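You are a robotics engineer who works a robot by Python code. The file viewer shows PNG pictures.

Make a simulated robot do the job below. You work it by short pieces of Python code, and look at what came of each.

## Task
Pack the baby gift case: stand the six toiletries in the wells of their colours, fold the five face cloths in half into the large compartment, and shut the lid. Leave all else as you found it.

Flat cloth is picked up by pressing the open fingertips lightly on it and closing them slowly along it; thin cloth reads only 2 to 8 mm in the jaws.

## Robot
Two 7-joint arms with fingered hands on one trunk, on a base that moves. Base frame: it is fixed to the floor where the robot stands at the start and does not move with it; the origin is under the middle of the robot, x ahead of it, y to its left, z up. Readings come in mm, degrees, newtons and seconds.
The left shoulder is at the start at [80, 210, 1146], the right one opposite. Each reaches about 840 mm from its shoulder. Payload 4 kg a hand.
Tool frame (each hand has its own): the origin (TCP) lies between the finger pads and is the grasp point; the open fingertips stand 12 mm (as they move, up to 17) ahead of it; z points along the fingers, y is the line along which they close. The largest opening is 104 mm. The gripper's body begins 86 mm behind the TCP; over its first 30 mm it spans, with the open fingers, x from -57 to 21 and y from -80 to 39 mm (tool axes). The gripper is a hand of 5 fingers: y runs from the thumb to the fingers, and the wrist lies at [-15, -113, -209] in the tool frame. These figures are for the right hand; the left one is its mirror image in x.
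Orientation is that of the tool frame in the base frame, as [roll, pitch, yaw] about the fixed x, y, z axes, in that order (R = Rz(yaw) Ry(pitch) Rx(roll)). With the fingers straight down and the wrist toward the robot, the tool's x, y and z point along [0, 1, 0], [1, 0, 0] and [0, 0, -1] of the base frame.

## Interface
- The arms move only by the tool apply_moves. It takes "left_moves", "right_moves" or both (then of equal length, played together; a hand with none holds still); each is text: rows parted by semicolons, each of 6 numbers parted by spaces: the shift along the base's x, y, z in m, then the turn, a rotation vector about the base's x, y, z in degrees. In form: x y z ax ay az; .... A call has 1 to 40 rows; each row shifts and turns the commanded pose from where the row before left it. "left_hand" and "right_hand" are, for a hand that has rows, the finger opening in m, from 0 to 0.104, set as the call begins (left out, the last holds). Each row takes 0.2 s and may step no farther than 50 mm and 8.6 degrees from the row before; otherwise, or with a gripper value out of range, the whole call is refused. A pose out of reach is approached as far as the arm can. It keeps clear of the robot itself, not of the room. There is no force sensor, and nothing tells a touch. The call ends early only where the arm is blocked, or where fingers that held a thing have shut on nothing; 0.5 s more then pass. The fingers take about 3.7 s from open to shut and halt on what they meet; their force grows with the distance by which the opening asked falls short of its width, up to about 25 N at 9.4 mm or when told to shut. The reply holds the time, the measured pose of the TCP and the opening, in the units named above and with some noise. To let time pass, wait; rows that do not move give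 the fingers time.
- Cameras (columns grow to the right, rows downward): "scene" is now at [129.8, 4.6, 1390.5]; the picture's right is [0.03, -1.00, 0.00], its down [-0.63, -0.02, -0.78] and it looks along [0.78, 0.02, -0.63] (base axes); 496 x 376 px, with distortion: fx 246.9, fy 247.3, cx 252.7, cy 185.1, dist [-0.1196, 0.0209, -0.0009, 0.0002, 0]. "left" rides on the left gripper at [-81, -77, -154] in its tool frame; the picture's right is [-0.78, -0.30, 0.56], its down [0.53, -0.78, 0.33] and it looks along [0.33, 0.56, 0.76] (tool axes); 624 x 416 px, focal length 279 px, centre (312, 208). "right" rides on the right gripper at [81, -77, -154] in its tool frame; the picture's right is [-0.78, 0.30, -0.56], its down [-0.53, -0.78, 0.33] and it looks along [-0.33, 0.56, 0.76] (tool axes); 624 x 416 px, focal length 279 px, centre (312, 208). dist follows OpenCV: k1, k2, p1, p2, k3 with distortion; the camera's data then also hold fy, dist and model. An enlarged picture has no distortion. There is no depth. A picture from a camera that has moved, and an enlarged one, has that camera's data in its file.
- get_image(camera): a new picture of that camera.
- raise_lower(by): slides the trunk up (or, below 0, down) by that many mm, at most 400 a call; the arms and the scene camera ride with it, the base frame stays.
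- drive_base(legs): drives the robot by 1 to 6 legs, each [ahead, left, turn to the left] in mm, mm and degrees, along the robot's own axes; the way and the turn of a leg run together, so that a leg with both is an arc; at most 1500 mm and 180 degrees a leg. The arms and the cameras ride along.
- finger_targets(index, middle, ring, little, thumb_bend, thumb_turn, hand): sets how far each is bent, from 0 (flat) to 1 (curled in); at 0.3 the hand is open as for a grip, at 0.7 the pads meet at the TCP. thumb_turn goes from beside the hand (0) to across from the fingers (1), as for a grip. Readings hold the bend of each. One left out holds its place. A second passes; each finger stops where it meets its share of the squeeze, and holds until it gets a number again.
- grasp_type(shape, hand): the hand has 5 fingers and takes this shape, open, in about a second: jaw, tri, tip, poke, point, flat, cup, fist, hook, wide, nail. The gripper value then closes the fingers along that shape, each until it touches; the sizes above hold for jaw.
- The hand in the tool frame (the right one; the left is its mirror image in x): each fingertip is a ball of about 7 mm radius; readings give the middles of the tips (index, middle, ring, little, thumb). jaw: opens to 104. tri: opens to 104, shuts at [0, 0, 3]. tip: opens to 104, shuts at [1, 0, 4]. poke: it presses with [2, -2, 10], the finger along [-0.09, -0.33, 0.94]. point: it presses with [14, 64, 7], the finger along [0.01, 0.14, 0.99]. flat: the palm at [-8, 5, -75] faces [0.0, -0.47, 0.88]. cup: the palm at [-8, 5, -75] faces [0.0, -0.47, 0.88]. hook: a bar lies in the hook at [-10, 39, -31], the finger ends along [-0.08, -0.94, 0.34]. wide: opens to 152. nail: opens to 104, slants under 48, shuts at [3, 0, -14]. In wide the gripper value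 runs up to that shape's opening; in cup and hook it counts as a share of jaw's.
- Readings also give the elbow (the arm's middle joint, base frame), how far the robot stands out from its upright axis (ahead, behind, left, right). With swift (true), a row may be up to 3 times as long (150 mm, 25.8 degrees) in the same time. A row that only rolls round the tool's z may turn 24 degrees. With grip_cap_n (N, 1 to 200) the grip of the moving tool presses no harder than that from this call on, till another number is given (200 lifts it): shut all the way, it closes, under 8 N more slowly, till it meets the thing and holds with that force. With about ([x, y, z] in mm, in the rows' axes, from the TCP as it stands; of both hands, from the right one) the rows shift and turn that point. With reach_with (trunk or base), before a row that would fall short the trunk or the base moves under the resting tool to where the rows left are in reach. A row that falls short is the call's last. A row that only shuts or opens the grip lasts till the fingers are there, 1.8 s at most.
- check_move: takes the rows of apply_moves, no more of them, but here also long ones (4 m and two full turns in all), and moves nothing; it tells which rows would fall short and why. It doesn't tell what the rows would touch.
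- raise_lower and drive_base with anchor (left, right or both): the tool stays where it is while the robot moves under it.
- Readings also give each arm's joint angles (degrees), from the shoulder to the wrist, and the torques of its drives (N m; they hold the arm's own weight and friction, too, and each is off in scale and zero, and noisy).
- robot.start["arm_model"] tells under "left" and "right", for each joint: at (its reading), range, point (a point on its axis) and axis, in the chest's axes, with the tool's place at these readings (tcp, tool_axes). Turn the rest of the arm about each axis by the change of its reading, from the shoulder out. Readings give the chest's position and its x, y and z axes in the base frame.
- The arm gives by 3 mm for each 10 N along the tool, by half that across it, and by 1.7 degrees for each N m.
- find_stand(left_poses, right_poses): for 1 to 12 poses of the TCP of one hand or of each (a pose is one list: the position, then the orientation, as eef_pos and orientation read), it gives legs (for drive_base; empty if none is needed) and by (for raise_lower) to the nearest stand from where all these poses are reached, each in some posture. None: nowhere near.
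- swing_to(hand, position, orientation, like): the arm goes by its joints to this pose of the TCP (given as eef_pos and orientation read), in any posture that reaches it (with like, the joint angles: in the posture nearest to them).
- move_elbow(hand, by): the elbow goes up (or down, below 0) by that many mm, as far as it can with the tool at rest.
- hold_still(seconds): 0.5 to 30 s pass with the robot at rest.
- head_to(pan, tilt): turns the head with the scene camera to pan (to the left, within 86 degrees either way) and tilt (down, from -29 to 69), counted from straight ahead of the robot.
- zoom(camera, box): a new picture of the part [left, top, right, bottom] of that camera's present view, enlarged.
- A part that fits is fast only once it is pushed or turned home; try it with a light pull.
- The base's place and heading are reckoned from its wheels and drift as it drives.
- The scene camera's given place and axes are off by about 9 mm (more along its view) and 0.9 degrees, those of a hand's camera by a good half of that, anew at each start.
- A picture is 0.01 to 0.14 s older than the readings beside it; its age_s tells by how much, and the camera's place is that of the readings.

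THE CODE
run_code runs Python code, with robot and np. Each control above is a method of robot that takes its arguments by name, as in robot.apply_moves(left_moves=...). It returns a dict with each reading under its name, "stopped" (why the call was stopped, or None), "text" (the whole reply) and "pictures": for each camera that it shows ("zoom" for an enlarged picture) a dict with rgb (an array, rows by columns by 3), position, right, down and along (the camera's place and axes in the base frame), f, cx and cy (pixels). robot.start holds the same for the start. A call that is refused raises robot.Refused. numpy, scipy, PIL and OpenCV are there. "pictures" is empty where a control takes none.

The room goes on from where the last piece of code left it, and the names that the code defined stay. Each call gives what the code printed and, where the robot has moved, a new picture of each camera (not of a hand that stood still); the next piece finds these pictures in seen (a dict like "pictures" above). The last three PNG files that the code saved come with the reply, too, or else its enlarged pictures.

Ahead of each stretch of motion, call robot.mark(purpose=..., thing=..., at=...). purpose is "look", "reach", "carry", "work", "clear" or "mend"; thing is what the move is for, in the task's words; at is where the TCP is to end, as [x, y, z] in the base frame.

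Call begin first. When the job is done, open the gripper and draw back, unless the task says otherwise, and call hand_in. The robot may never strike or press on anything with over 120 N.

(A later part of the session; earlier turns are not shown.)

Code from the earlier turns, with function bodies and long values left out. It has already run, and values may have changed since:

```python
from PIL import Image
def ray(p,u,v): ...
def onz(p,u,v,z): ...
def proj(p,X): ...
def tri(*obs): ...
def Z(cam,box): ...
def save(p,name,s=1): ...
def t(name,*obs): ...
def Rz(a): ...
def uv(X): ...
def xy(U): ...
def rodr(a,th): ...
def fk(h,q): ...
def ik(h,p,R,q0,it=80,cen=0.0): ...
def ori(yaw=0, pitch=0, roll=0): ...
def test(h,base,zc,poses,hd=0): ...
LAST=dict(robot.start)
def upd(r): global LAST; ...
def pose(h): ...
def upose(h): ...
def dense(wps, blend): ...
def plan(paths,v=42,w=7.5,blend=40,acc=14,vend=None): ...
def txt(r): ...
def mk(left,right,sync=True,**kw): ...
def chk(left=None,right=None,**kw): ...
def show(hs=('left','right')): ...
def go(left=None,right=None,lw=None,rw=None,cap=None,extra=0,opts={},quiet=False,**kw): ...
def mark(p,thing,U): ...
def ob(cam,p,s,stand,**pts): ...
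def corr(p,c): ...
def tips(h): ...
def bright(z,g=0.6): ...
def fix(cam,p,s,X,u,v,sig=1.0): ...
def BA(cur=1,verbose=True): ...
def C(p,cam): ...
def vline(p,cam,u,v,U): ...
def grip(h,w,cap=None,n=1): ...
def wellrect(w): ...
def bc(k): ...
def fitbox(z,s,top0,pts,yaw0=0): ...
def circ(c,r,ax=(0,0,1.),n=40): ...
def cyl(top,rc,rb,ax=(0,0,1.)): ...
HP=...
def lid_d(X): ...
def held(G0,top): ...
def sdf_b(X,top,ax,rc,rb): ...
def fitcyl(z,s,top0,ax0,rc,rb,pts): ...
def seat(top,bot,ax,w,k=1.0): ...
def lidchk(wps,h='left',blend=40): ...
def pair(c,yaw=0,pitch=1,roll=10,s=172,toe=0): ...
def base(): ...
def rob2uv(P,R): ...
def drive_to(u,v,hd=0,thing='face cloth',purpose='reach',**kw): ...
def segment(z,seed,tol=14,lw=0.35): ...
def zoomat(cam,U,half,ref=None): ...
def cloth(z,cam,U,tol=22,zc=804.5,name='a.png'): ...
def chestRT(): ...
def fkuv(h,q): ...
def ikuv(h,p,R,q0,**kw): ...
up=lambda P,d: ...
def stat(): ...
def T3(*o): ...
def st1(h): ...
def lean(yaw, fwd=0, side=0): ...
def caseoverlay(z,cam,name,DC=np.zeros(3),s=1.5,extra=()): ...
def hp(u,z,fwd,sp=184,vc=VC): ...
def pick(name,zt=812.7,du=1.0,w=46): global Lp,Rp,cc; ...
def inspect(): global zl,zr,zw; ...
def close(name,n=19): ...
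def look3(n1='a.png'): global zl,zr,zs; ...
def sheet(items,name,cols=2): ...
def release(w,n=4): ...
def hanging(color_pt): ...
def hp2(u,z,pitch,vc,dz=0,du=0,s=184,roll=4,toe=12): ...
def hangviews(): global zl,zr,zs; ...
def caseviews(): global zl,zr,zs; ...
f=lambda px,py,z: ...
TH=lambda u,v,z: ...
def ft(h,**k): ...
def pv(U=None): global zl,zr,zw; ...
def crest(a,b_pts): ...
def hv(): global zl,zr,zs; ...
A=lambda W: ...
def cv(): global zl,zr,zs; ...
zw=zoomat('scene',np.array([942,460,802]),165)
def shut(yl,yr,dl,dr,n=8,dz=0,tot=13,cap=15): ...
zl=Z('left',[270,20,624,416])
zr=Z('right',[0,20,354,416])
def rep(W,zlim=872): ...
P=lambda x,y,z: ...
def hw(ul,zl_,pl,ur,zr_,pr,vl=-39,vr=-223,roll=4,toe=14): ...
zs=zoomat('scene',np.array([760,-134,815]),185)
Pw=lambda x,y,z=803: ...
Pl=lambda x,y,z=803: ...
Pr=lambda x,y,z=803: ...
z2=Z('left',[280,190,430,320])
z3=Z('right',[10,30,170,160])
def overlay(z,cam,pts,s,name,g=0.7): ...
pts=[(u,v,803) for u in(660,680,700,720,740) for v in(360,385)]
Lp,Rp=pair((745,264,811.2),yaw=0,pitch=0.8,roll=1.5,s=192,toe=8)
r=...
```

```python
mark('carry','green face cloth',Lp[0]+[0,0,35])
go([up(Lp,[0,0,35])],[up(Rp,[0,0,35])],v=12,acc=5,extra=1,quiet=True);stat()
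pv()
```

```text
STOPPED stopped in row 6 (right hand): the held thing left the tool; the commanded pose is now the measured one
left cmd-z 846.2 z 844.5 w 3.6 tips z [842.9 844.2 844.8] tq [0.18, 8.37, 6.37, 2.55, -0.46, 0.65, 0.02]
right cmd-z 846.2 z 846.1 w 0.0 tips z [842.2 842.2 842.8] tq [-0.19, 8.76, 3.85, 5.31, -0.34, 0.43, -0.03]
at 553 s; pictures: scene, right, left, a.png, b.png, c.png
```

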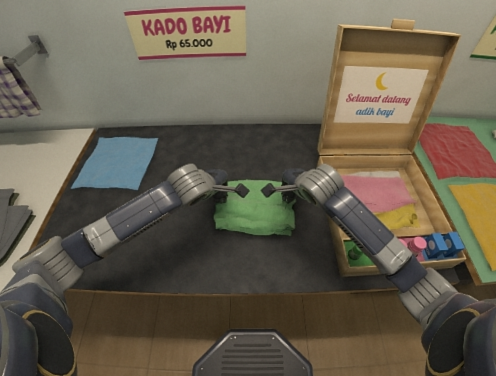

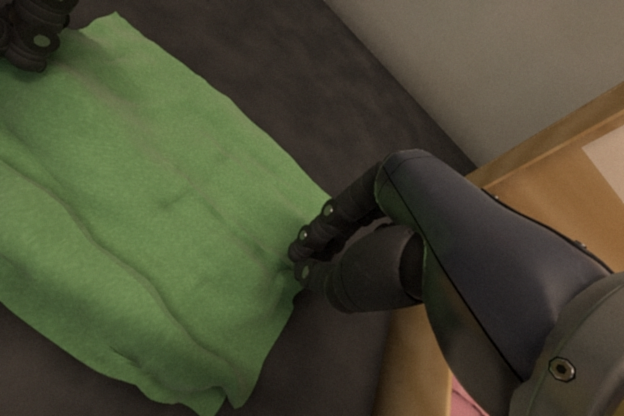

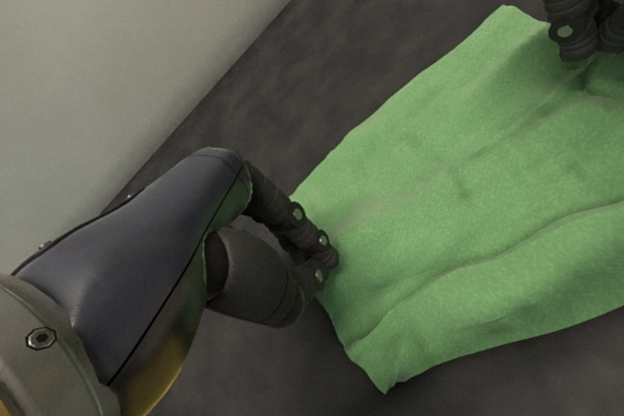

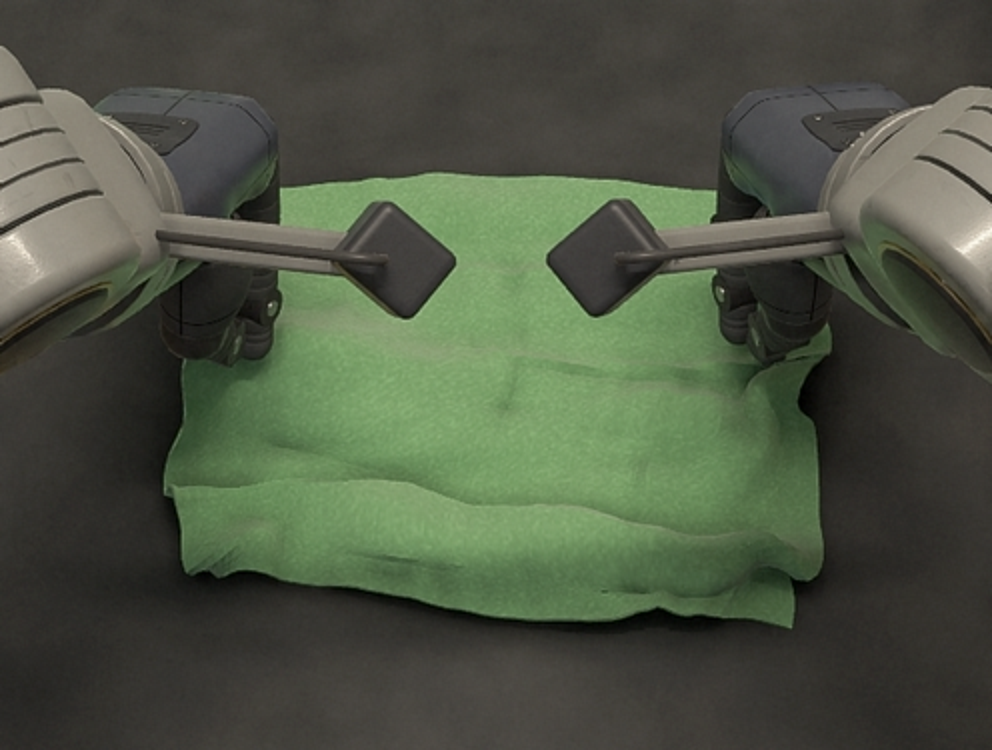

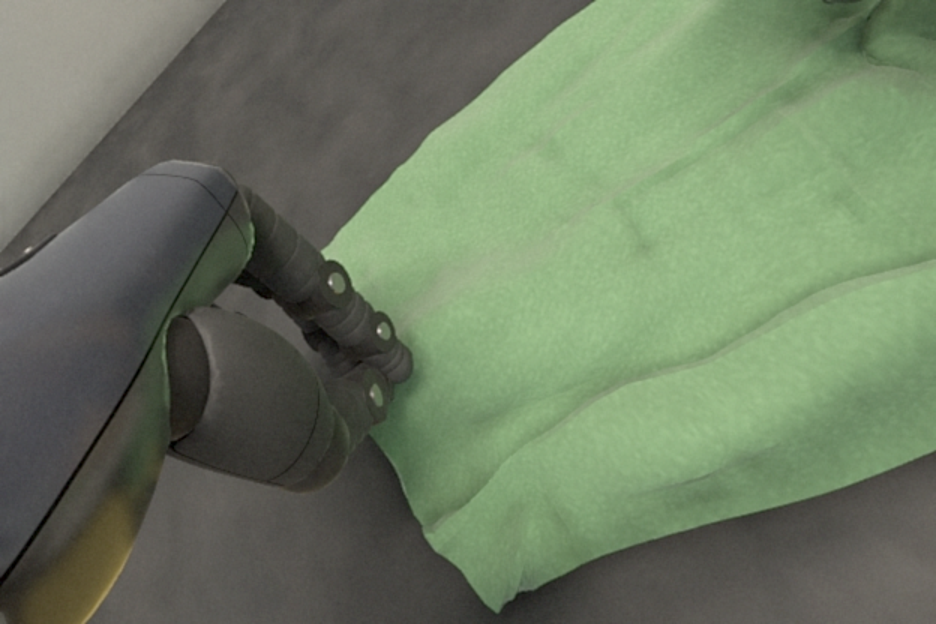

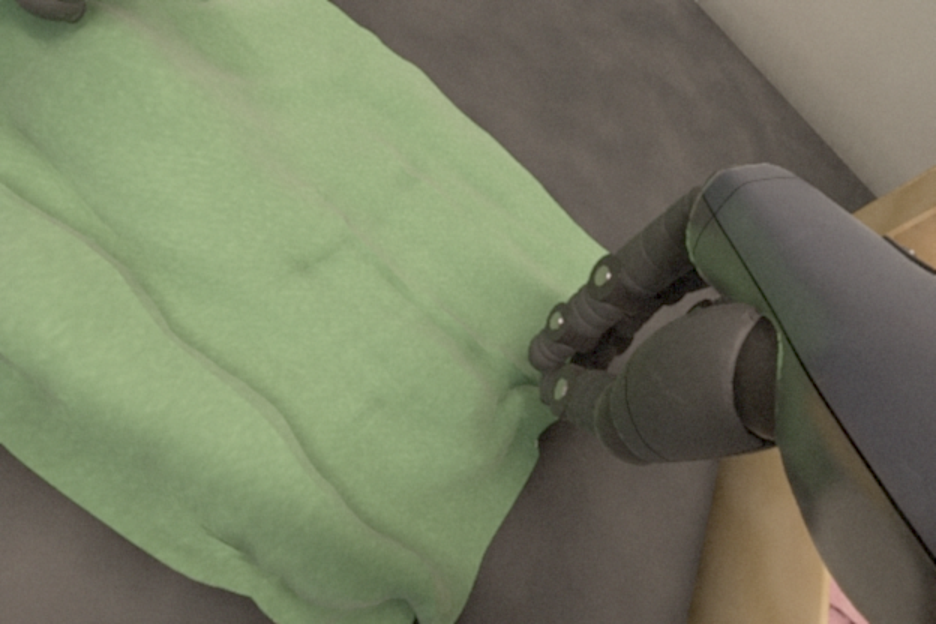

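```python
z1=zoomat('scene',np.array([745,165,825]),45);save(bright(z1,0.7),'a.png',2)
z2=Z('left',[500,0,624,124]);save(bright(z2,0.7),'b.png',1.5)
z3=Z('right',[230,200,370,340]);save(bright(z3,0.6),'c.png',1.5)
show();print(uv(tips('right')[0]),uv(tips('right')[1]),uv(tips('right')[4]))
```

```text
left uvz [743.7 360.3 844.5] z [0.0, -0.03, -1.0] y [0.99, -0.14, 0.01] w 3.6 q [40.0, 50.0, -90.0, 95.0, 23.0, -66.0, 50.0] elb [ 462.  645. 1021.]
right uvz [745.  167.8 846.1] z [0.01, 0.03, -1.0] y [0.99, 0.13, 0.01] w 0.0 q [42.0, 36.0, -76.0, 96.0, 16.0, -71.0, 36.0] elb [422. -68. 971.]
[745.9 176.6 842.2] [749.5 159.6 842.2] [739.4 166.8 842.8]
at 553 s; pictures: a.png, b.png, c.png
```

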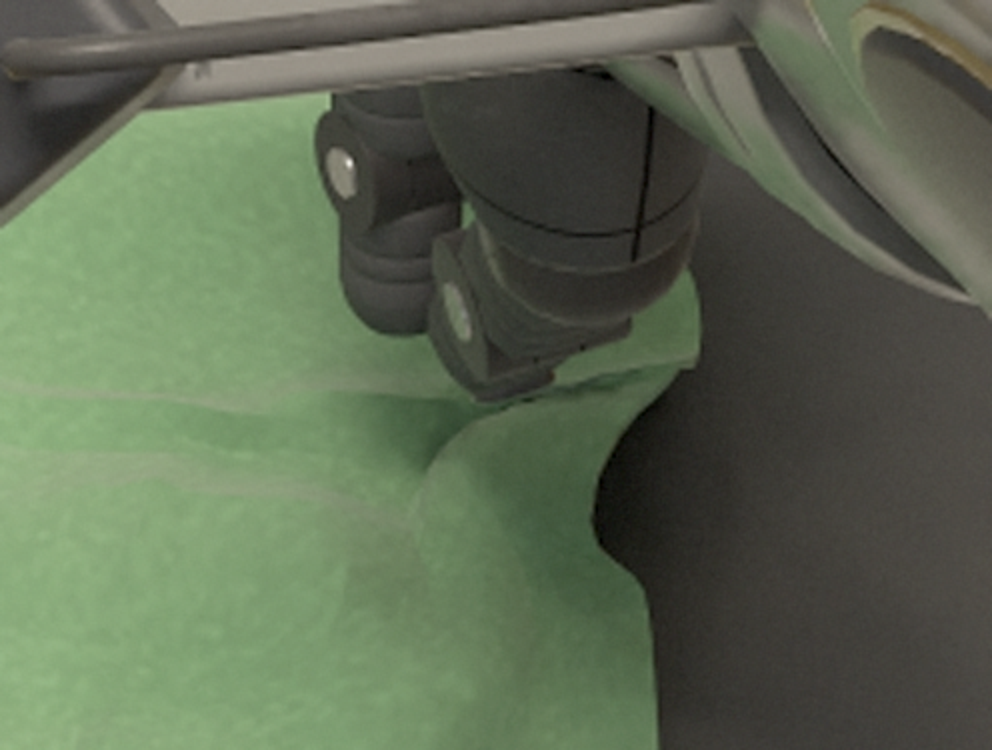

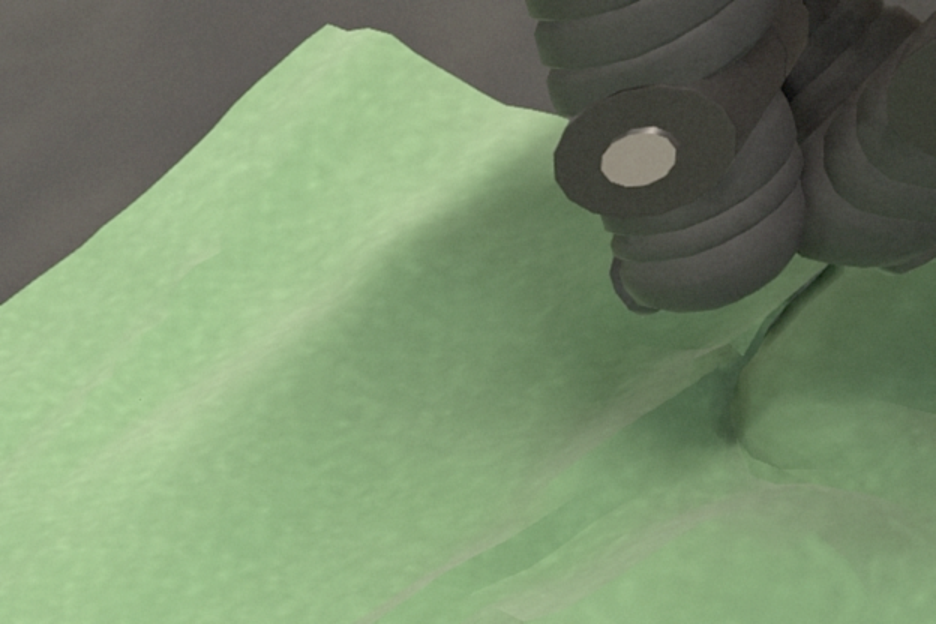

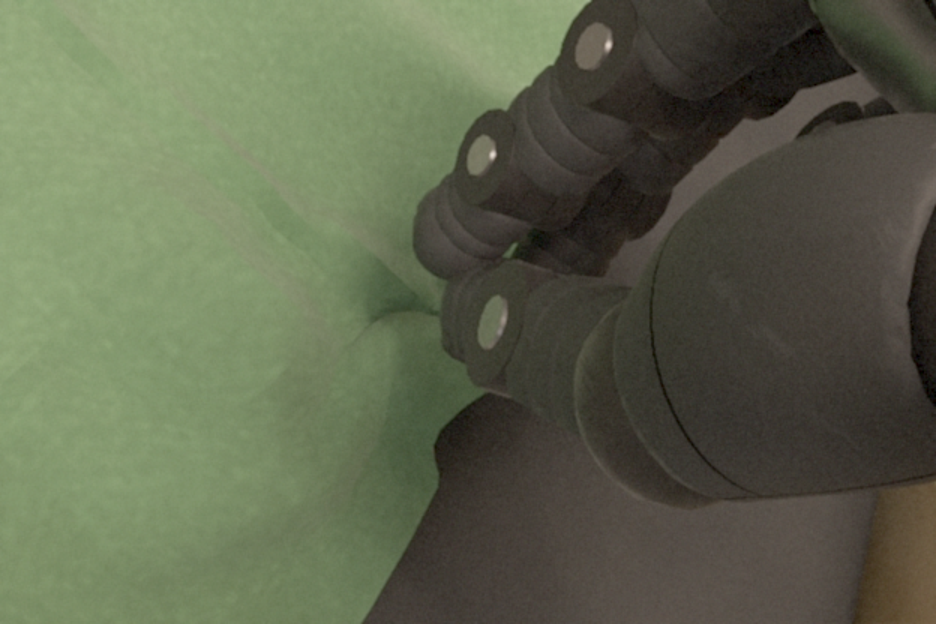

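```python
print(T3((z1,'scene',2,500,405),(z2,'left',1.5,760,335),(z3,'right',1.5,432,312)))
print(T3((z1,'scene',2,425,480),(z2,'left',1.5,735,437),(z3,'right',1.5,345,345)))
print(T3((z1,'scene',2,592,520),(z3,'right',1.5,434,445)))
for z in (815,825,835):print(uv(onz(C(z1,'scene'),693/2,362/2,z)))
Pw=lambda x,y,z=803:uv(onz(C(zw,'scene'),x/2,y/2,z)).round(0)
print('far',Pw(300,186),Pw(450,174),Pw(700,188),'far right corner',uv(onz(C(z2,'left'),328/1.5,25/1.5,803)),'far left',uv(onz(C(seen['right'],'right'),116,13,803)))
```

```text
(array([749. , 163.5, 812.6]), [0.9, 0.8, 1.5])
(array([739.4, 173.1, 809.9]), [1.3, 2.6, 3.3])
(array([729.9, 154.6, 815.7]), [1.0, 1.0])
[753.2 139.9 815. ]
[746.5 142.  825. ]
[739.8 144.  835. ]
far [843. 346. 803.] [849. 285. 803.] [842. 182. 803.] far right corner [842.  135.6 803. ] far left [837.8 391.7 803. ]
at 553 s; pictures: none, as the robot has not moved
```

```python
Rp2=(np.array([745.,166,810.9]),Rp[1])
mark('mend','green face cloth',Rp2[0])
grip('right',56,n=5)
go(right=[Rp2],v=14,acc=7,vend=4,extra=1,quiet=True);stat()
r=upd(robot.apply_moves(right_moves=txt(np.zeros((13,6))),right_hand=0.0,grip_cap_n=15));print(r['stopped']);stat()
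print(np.array(LAST['left_fingertips'])[[0,1,4]].tolist(),np.array(LAST['right_fingertips'])[[0,1,4]].tolist())
pv()
```

```text
grip 53.2 None [[9.1, 34.3, 4.1], [-9.5, 34.6, 4.2], [-24.4, -7.3, -56.1], [-36.0, -8.4, -61.1], [0.4, -37.0, 2.9]] 554.9
left cmd-z 846.2 z 844.5 w 3.6 tips z [842.9 844.2 844.8] tq [0.51, 7.58, 6.26, 2.74, -0.59, 0.78, 0.07]
right cmd-z 810.9 z 813.0 w 53.4 tips z [809.5 809.  809.7] tq [-0.3, 7.4, 2.91, 4.39, -0.15, -0.11, -0.01]
None
left cmd-z 846.2 z 844.6 w 3.6 tips z [843.  844.3 844.9] tq [0.83, 7.87, 6.33, 2.87, -0.57, 0.67, 0.06]
right cmd-z 810.9 z 812.0 w 2.3 tips z [810.3 810.5 809.3] tq [0.06, 7.51, 3.31, 5.19, -0.49, 0.34, 0.01]
[[-7.9, -3.9, 1.8], [8.7, 3.5, 0.1], [0.5, -6.7, -0.4]] [[9.0, -4.4, 1.9], [-12.3, -3.9, 1.2], [1.3, -18.4, 2.5]]
at 561 s; pictures: scene, right, a.png, b.png, c.png
```

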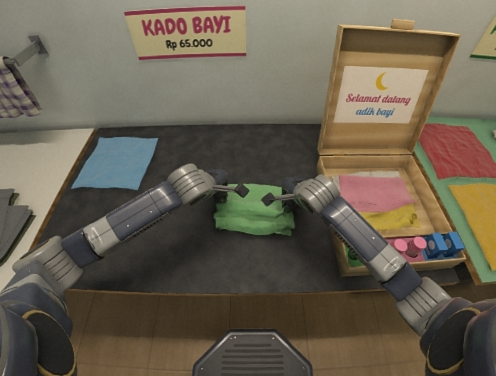

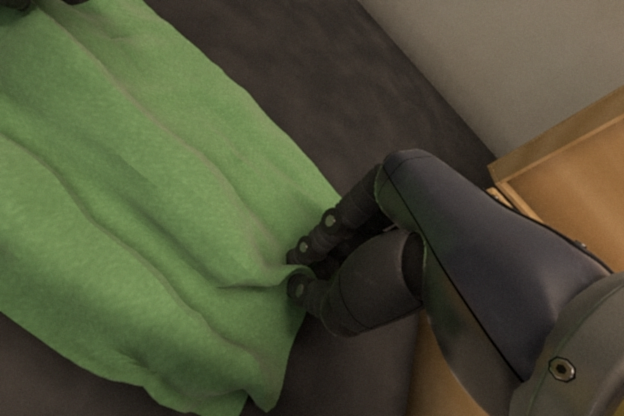

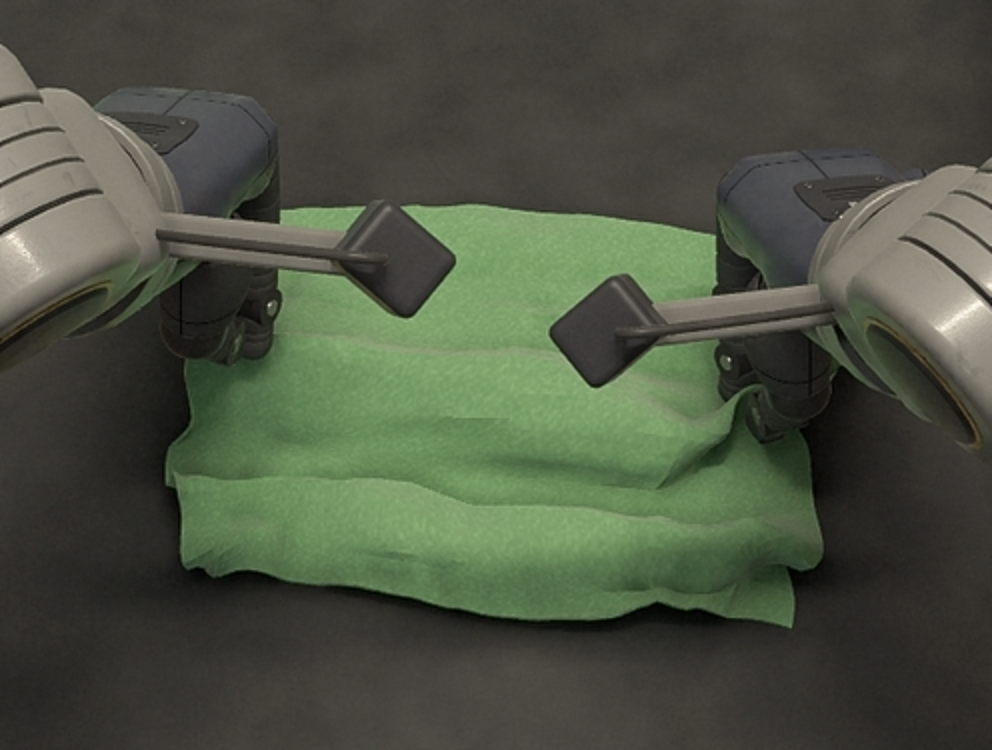

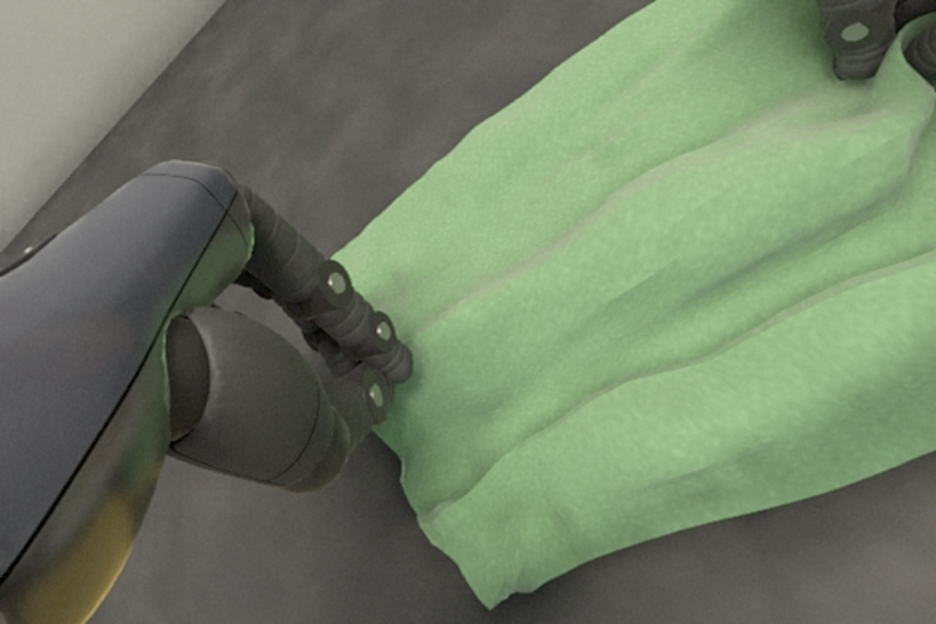

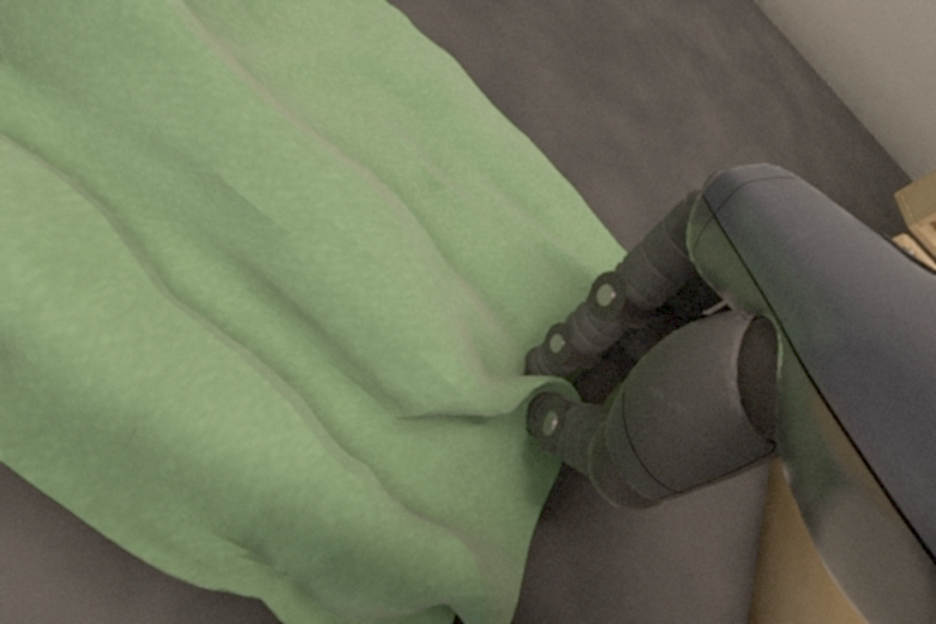

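```python
vt=263
W=[hp2(745,850,2,vt,s=192,roll=1.5,toe=8),hp2(740,900,6,vt,s=191,roll=2,toe=9),hp2(715,1040,18,vt,s=190,roll=3,toe=11)]
mark('carry','green face cloth',W[-1][0][0])
go([w[0] for w in W],[w[1] for w in W],v=22,acc=6,vend=8,extra=1,blend=20,quiet=True);stat()
print(np.array(LAST['left_fingertips'])[[0,1,4]].tolist(),np.array(LAST['right_fingertips'])[[0,1,4]].tolist())
hv()
```

```text
left cmd-z 1040.0 z 1040.0 w 3.6 tips z [1037.5 1040.5 1038.3] tq [0.21, 7.9, 6.6, 1.13, -0.76, 0.74, 0.04]
right cmd-z 1040.0 z 1038.5 w 2.3 tips z [1035.8 1035.5 1030.5] tq [-0.28, 9.11, 4.05, 3.3, -0.57, 0.47, 0.05]
[[-7.9, -3.9, 1.8], [8.7, 3.5, 0.1], [0.5, -6.7, -0.4]] [[9.0, -4.4, 1.9], [-12.3, -3.9, 1.2], [1.3, -18.4, 2.5]]
at 567 s; pictures: scene, right, left, a.png, b.png, c.png
```

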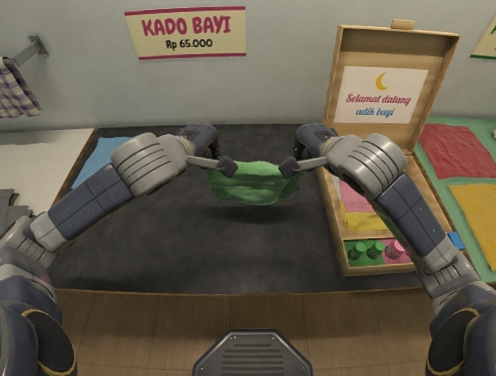

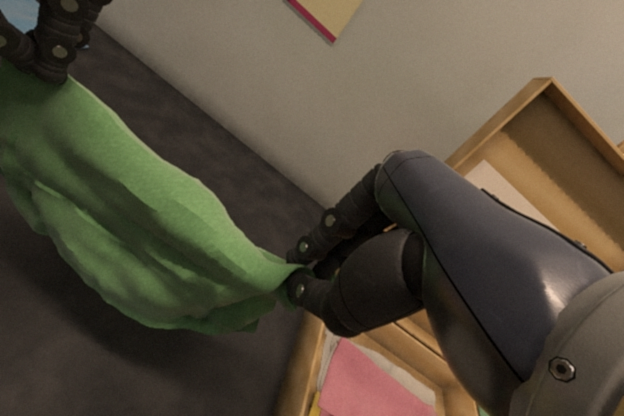

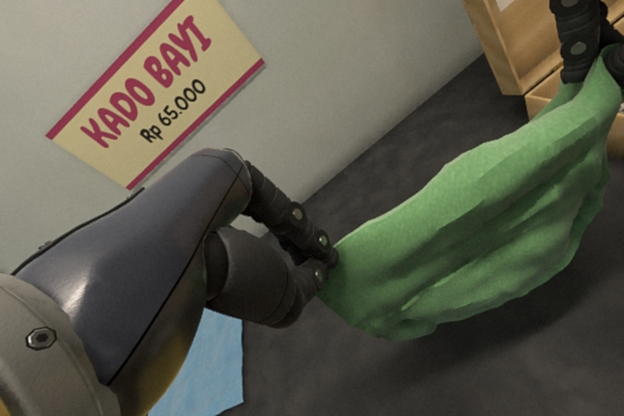

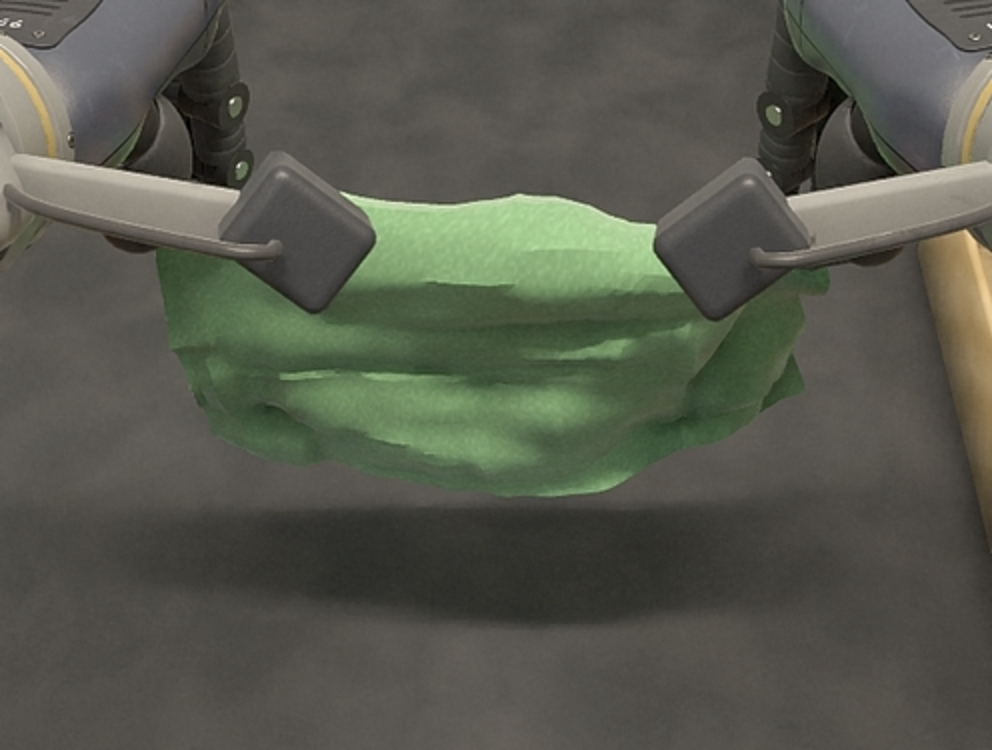

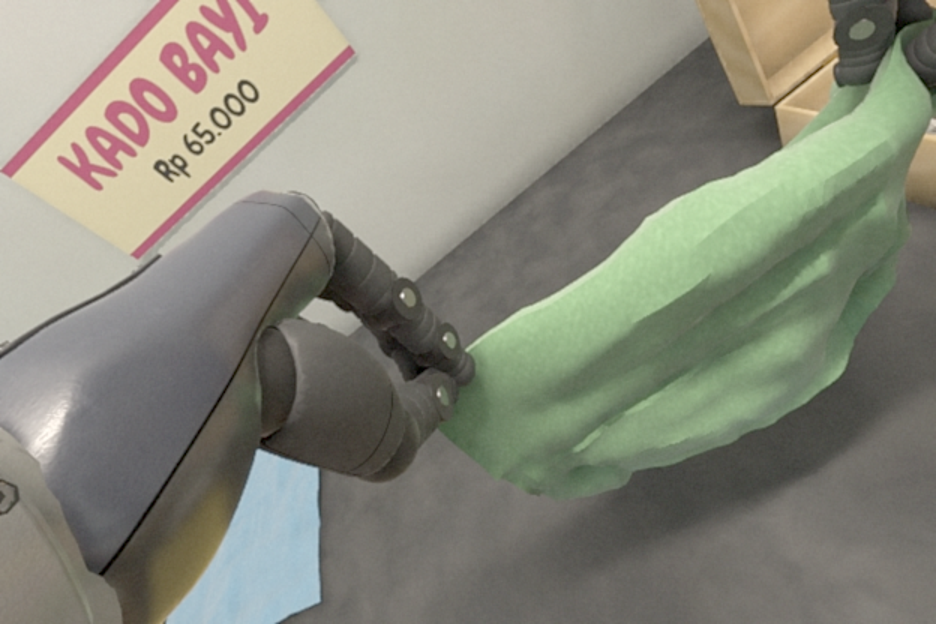

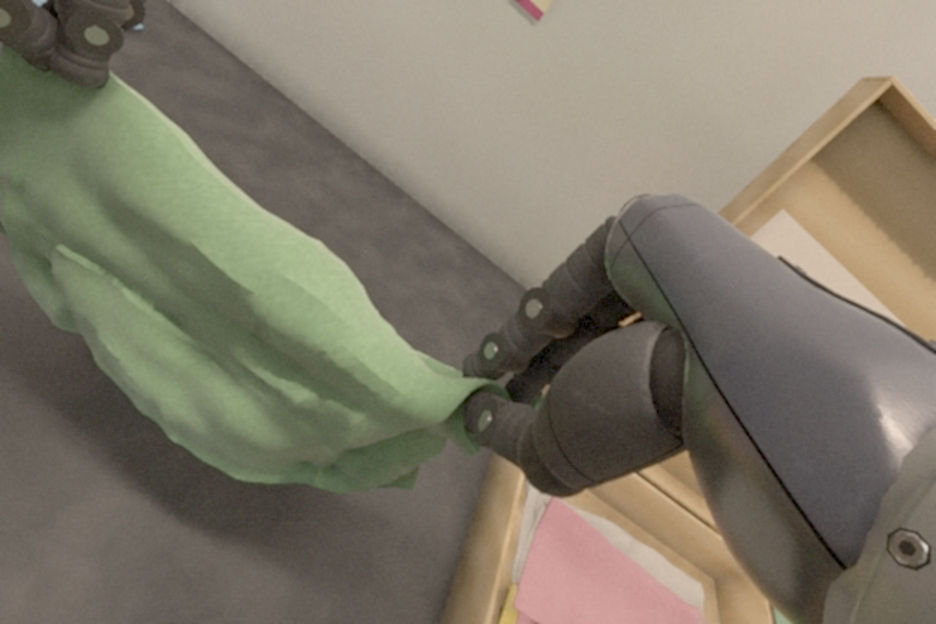

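```python
z1=zoomat('scene',np.array([700,360,970]),50);z1b=zoomat('scene',np.array([700,165,970]),50)
a=np.hstack([np.array(Image.fromarray(bright(z,0.6)['rgb']).resize((744,562),Image.BICUBIC)) for z in(z1,z1b)]);save(a,'a.png')
z2=Z('left',[310,240,450,360]);save(bright(z2,0.7),'b.png',1.5)
z3=Z('right',[180,240,320,360]);save(bright(z3,0.6),'c.png',1.5)
print('far right corner?',T3((zs,'scene',2,805,390),(zr,'right',1.5,412,487)))
print('near edge mid',T3((zs,'scene',2,610,490),(zl,'left',1.5,838,378),(zr,'right',1.5,240,480)))
print('near edge left',T3((zs,'scene',2,320,461),(zl,'left',1.5,630,477),(zr,'right',1.5,75,332)))
```

```text
far right corner? (array([724. , 146.1, 919.5]), [0.8, 0.8])
near edge mid (array([683.2, 223. , 911.3]), [2.3, 1.3, 1.6])
near edge left (array([698.4, 329.5, 908.4]), [0.5, 0.6, 1.0])
at 567 s; pictures: a.png, b.png, c.png
```

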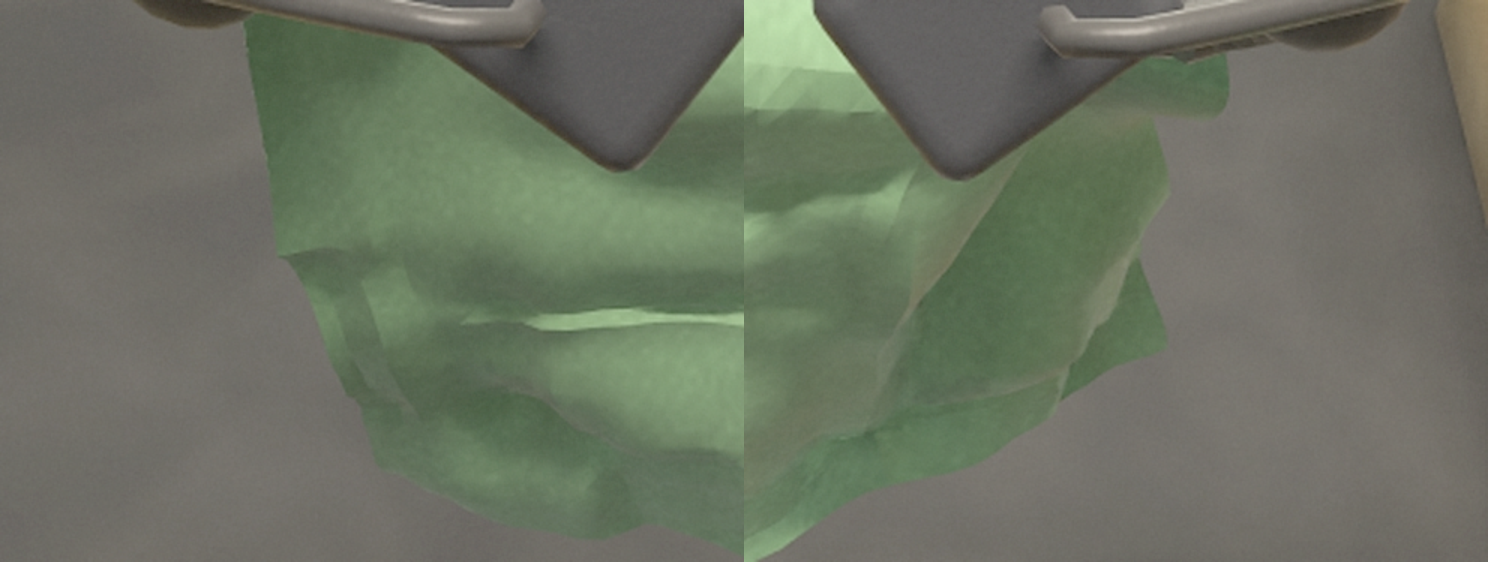

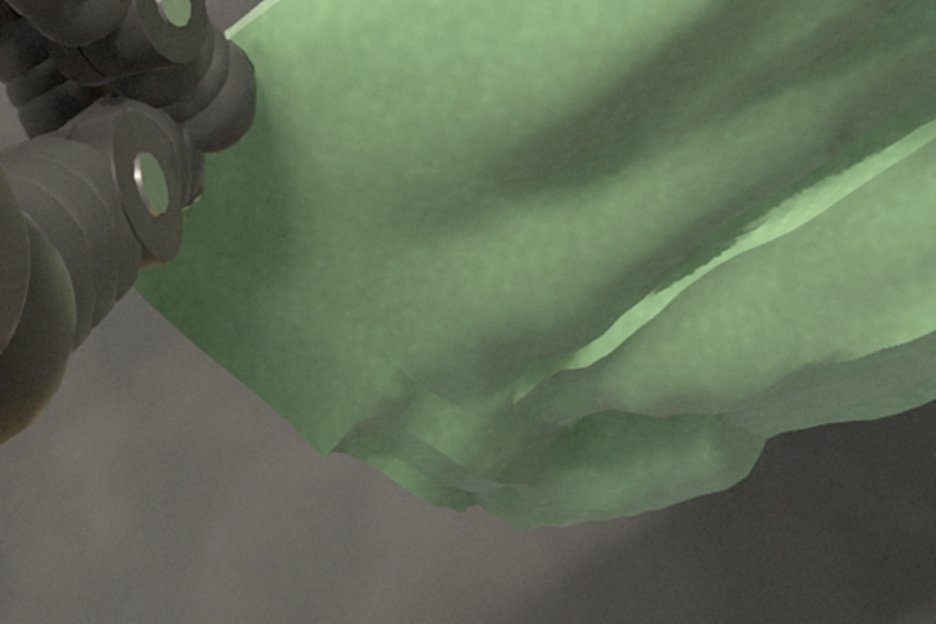

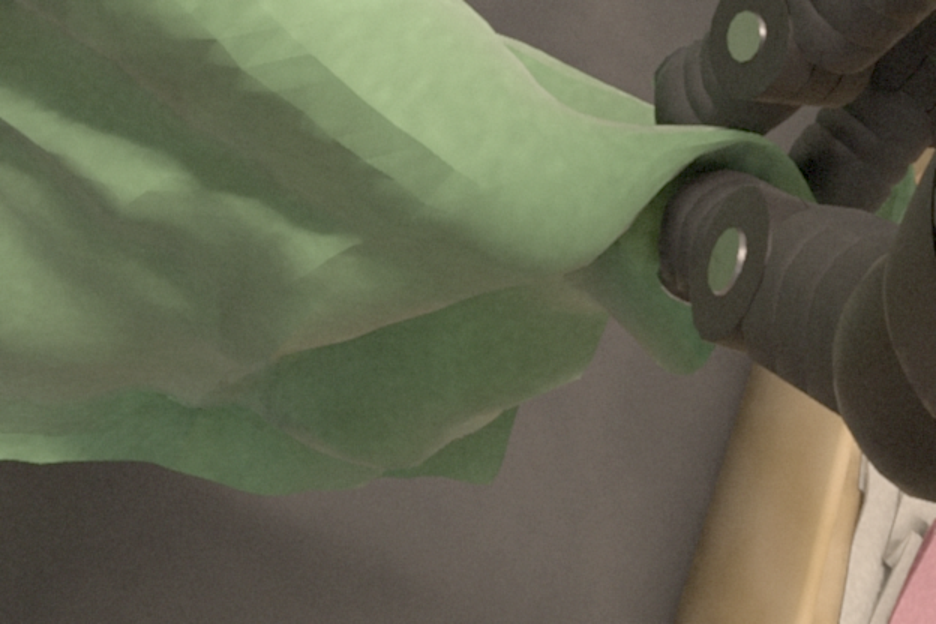

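```python
for n,a,b in(('L kink',(277,256),(328,455)),('L kink2',(357,402),(465,510)),('L corner',(378,467),(517,527)),('L edge',(590,539),(735,487))):
    print(n,T3((z1,'scene',1.5,*a),(z2,'left',1.5,*b)))
for n,a,b in(('R top',(1225,112),(690,373)),('R kink',(1168,190),(583,375)),('R kink2',(1060,400),(385,470)),('R edge',(980,462),(275,493)),('R far',(1168,347),(497,482))):
    print(n,T3((z1b,'scene',1.5,a[0]-744,a[1]),(z3,'right',1.5,*b)))
show()
```

```text
L kink (array([703. , 377.8, 970.8]), [0.2, 0.2])
L kink2 (array([701.9, 371.1, 936.2]), [0.7, 0.7])
L corner (array([708. , 371.5, 909.7]), [0.4, 0.4])
L edge (array([694.6, 336.2, 908.8]), [0.1, 0.1])
R top (array([ 704.1,  152.1, 1002. ]), [0.3, 0.3])
R kink (array([723.3, 152.1, 959.9]), [0.2, 0.2])
R kink2 (array([714.9, 163.9, 916.5]), [0.0, 0.0])
R edge (array([699. , 178.8, 921.7]), [0.2, 0.2])
R far (array([721.2, 146.6, 922.4]), [0.1, 0.1])
left uvz [ 715.2  357.9 1040. ] z [0.29, -0.11, -0.95] y [0.94, -0.16, 0.31] w 3.6 q [42.0, 61.0, -76.0, 122.0, 26.0, -82.0, 54.0] elb [ 479.  670. 1065.]
right uvz [ 715.9  167.1 1038.5] z [0.3, 0.11, -0.95] y [0.94, 0.17, 0.31] w 2.3 q [42.0, 47.0, -66.0, 123.0, 21.0, -86.0, 38.0] elb [ 451.  -95. 1005.]
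at 567 s; pictures: none, as the robot has not moved
```

```python
b,h=base();off=(upose('left')[0][1]+upose('right')[0][1])/2-b[1];print(off)
drive_to(226,-128-off,0,'green face cloth','carry')
show()
zs=Z('scene',[165,110,345,260]);save(bright(zs,0.9),'a.png',2)
```

```text
-6.181663320344285
base (array([ 228.4, -132.9,    0. ]), 0.40000000000000213) None
left uvz [ 721.6  -38.7 1039.7] z [0.29, -0.11, -0.95] y [0.94, -0.16, 0.31] w 3.6 q [42.0, 61.0, -76.0, 122.0, 26.0, -82.0, 54.0] elb [ 484.  271. 1065.]
right uvz [ 723.  -228.9 1039. ] z [0.29, 0.11, -0.95] y [0.93, 0.17, 0.31] w 2.3 q [42.0, 47.0, -65.0, 123.0, 22.0, -86.0, 38.0] elb [ 459. -494. 1005.]
at 570 s; pictures: scene, right, left, a.png
```

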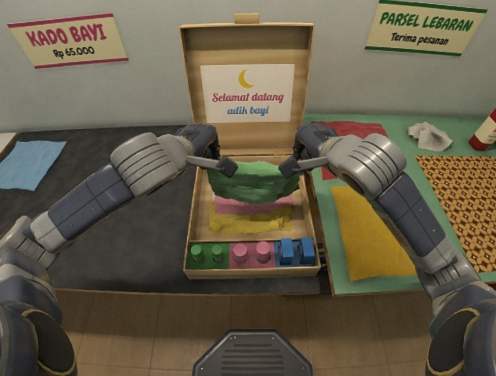

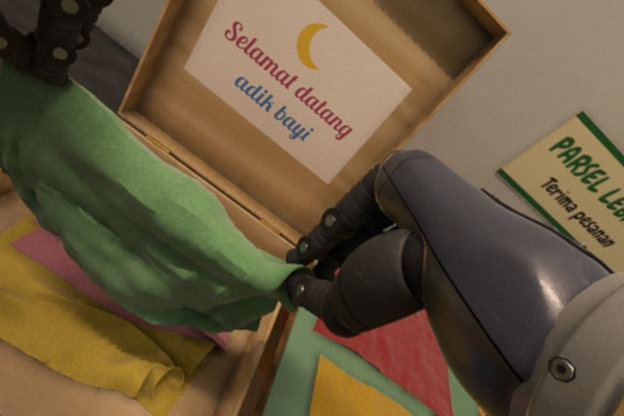

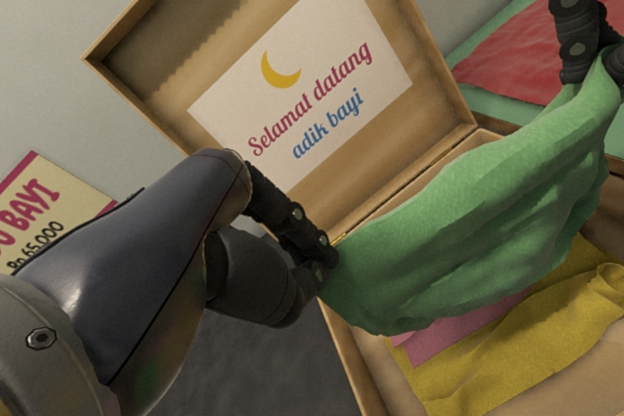

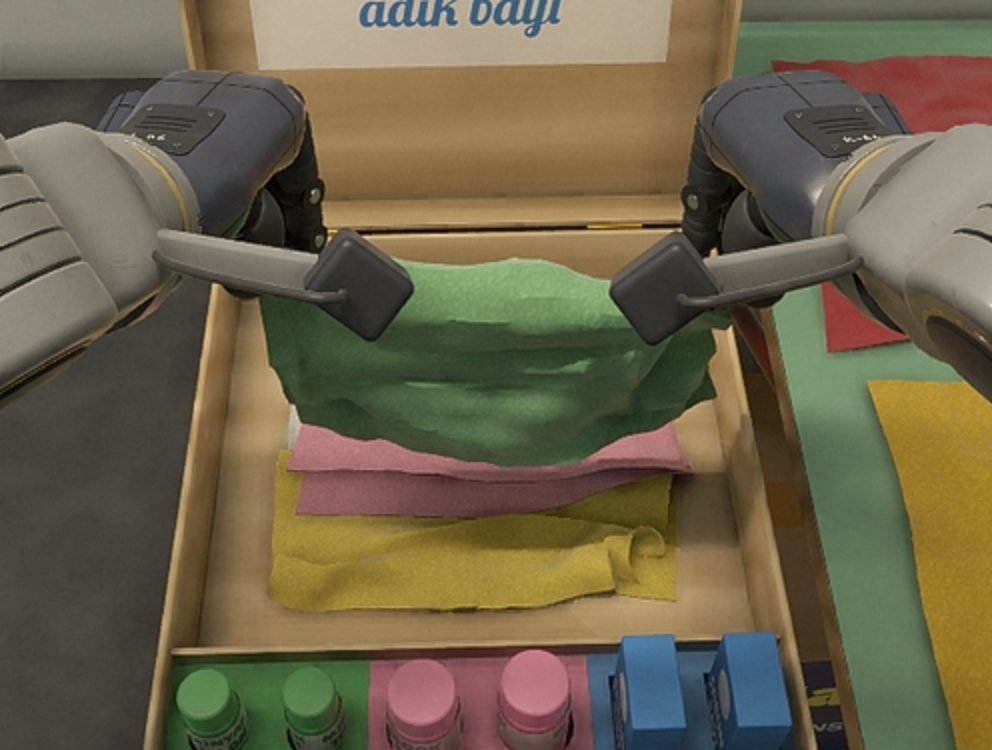

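```python
P=lambda x,y,z:uv(onz(C(zs,'scene'),x/2,y/2,z)).round(0)
print('left rim outer/inner',P(156,655,865),P(171,655,865),P(209,300,865),P(220,300,865))
print('right rim inner/outer',P(779,635,865),P(792,635,865),P(734,350,865),P(743,350,865))
print('divider',P(174,652,855),P(600,642,855),'back rim',P(450,236,865),'hinge',P(450,230,867))
print('pink',P(296,515,810),P(288,470,822),P(690,472,814),'curl',P(650,530,835))
vc=-128;g3=dict(s=188,roll=3,toe=11)
W=[hp2(718,975,16,vc,**g3),hp2(724,945,14,vc,**g3),hp2(782,893,8,vc,**g3),hp2(820,864,3,vc,**g3),hp2(834,852,0,vc,**g3)]
rep(W);lidchk([w[0] for w in W],'left');lidchk([w[1] for w in W],'right');chk([w[0] for w in W],[w[1] for w in W])
for h,(p,R) in zip(('left','right'),W[-1]):
    X=p+(HP*([1,1,1] if h=='left' else [-1,1,1]))@R.T;print(h,X[X[:,2]<875][:,0].max(),X[:,0].max())
```

```text
left rim outer/inner [604.  40. 865.] [604.  32. 865.] [846.  48. 865.] [846.  41. 865.]
right rim inner/outer [ 617. -282.  865.] [ 617. -289.  865.] [ 807. -281.  865.] [ 807. -287.  865.]
divider [610.  34. 855.] [ 617. -190.  855.] back rim [ 903. -104.  865.] hinge [ 907. -104.  867.]
pink [721. -13. 810.] [745.  -7. 822.] [ 750. -256.  814.] curl [ 697. -224.  835.]
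left [718. -34. 975.] low v None | right [ 718. -222.  975.] low v None | cams 87.0
left [724. -34. 945.] low v None | right [ 724. -222.  945.] low v None | cams 85.0
left [782. -34. 893.] low v None | right [ 782. -222.  893.] low v None | cams 81.0
left [820. -34. 864.] low v (-51.0, -26.0) | right [ 820. -222.  864.] low v (-230.0, -205.0) | cams 77.0
left [834. -34. 852.] low v (-51.0, -4.0) | right [ 834. -222.  852.] low v (-252.0, -205.0) | cams 74.0
lid clearance 21 at [834. -34. 852.]
lid clearance 21 at [ 834. -222.  852.]
8 rows: every row is in reach
left fingertips at the last pose, as now bent (base frame): [[786.0, 266.0, 850.0], [789.0, 284.0, 852.0], [779.0, 302.0, 917.0], [775.0, 314.0, 920.0], [781.0, 275.0, 853.0]]
right fingertips at the last pose, as now bent (base frame): [[849.0, 106.0, 850.0], [860.0, 89.0, 850.0], [869.0, 74.0, 916.0], [875.0, 64.0, 920.0], [842.0, 92.0, 850.0]]
left 876.9033245043895 891.7688660518066
right 876.9033245043895 891.7688660518066
at 570 s; pictures: scene
```

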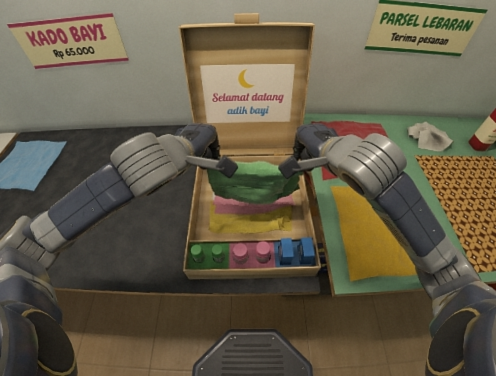

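```python
vc=-123
W=[hp2(714,978,16,vc,**g3),hp2(726,947,14,vc,**g3),hp2(783,895,10,vc,**g3),hp2(820,866,6,vc,**g3),hp2(833,853,4,vc,**g3)]
mark('carry','green face cloth',W[-1][0][0])
go([w[0] for w in W],[w[1] for w in W],v=22,acc=10,vend=6,extra=1,blend=15)
cv()
```

```text
left uvz [832.5 -31.  853.3] z [0.06, -0.07, -1.0] y [0.98, -0.19, 0.07] w 3.6 q [34.0, 56.0, -83.0, 79.0, 32.0, -54.0, 41.0] elb [ 501.  236. 1046.]
right uvz [ 832.7 -218.8  852.8] z [0.06, 0.07, -1.0] y [0.98, 0.18, 0.07] w 2.3 q [31.0, 46.0, -70.0, 80.0, 25.0, -59.0, 32.0] elb [ 484. -463. 1004.]
at 573 s; pictures: scene, right, left, a.png, b.png, c.png
```

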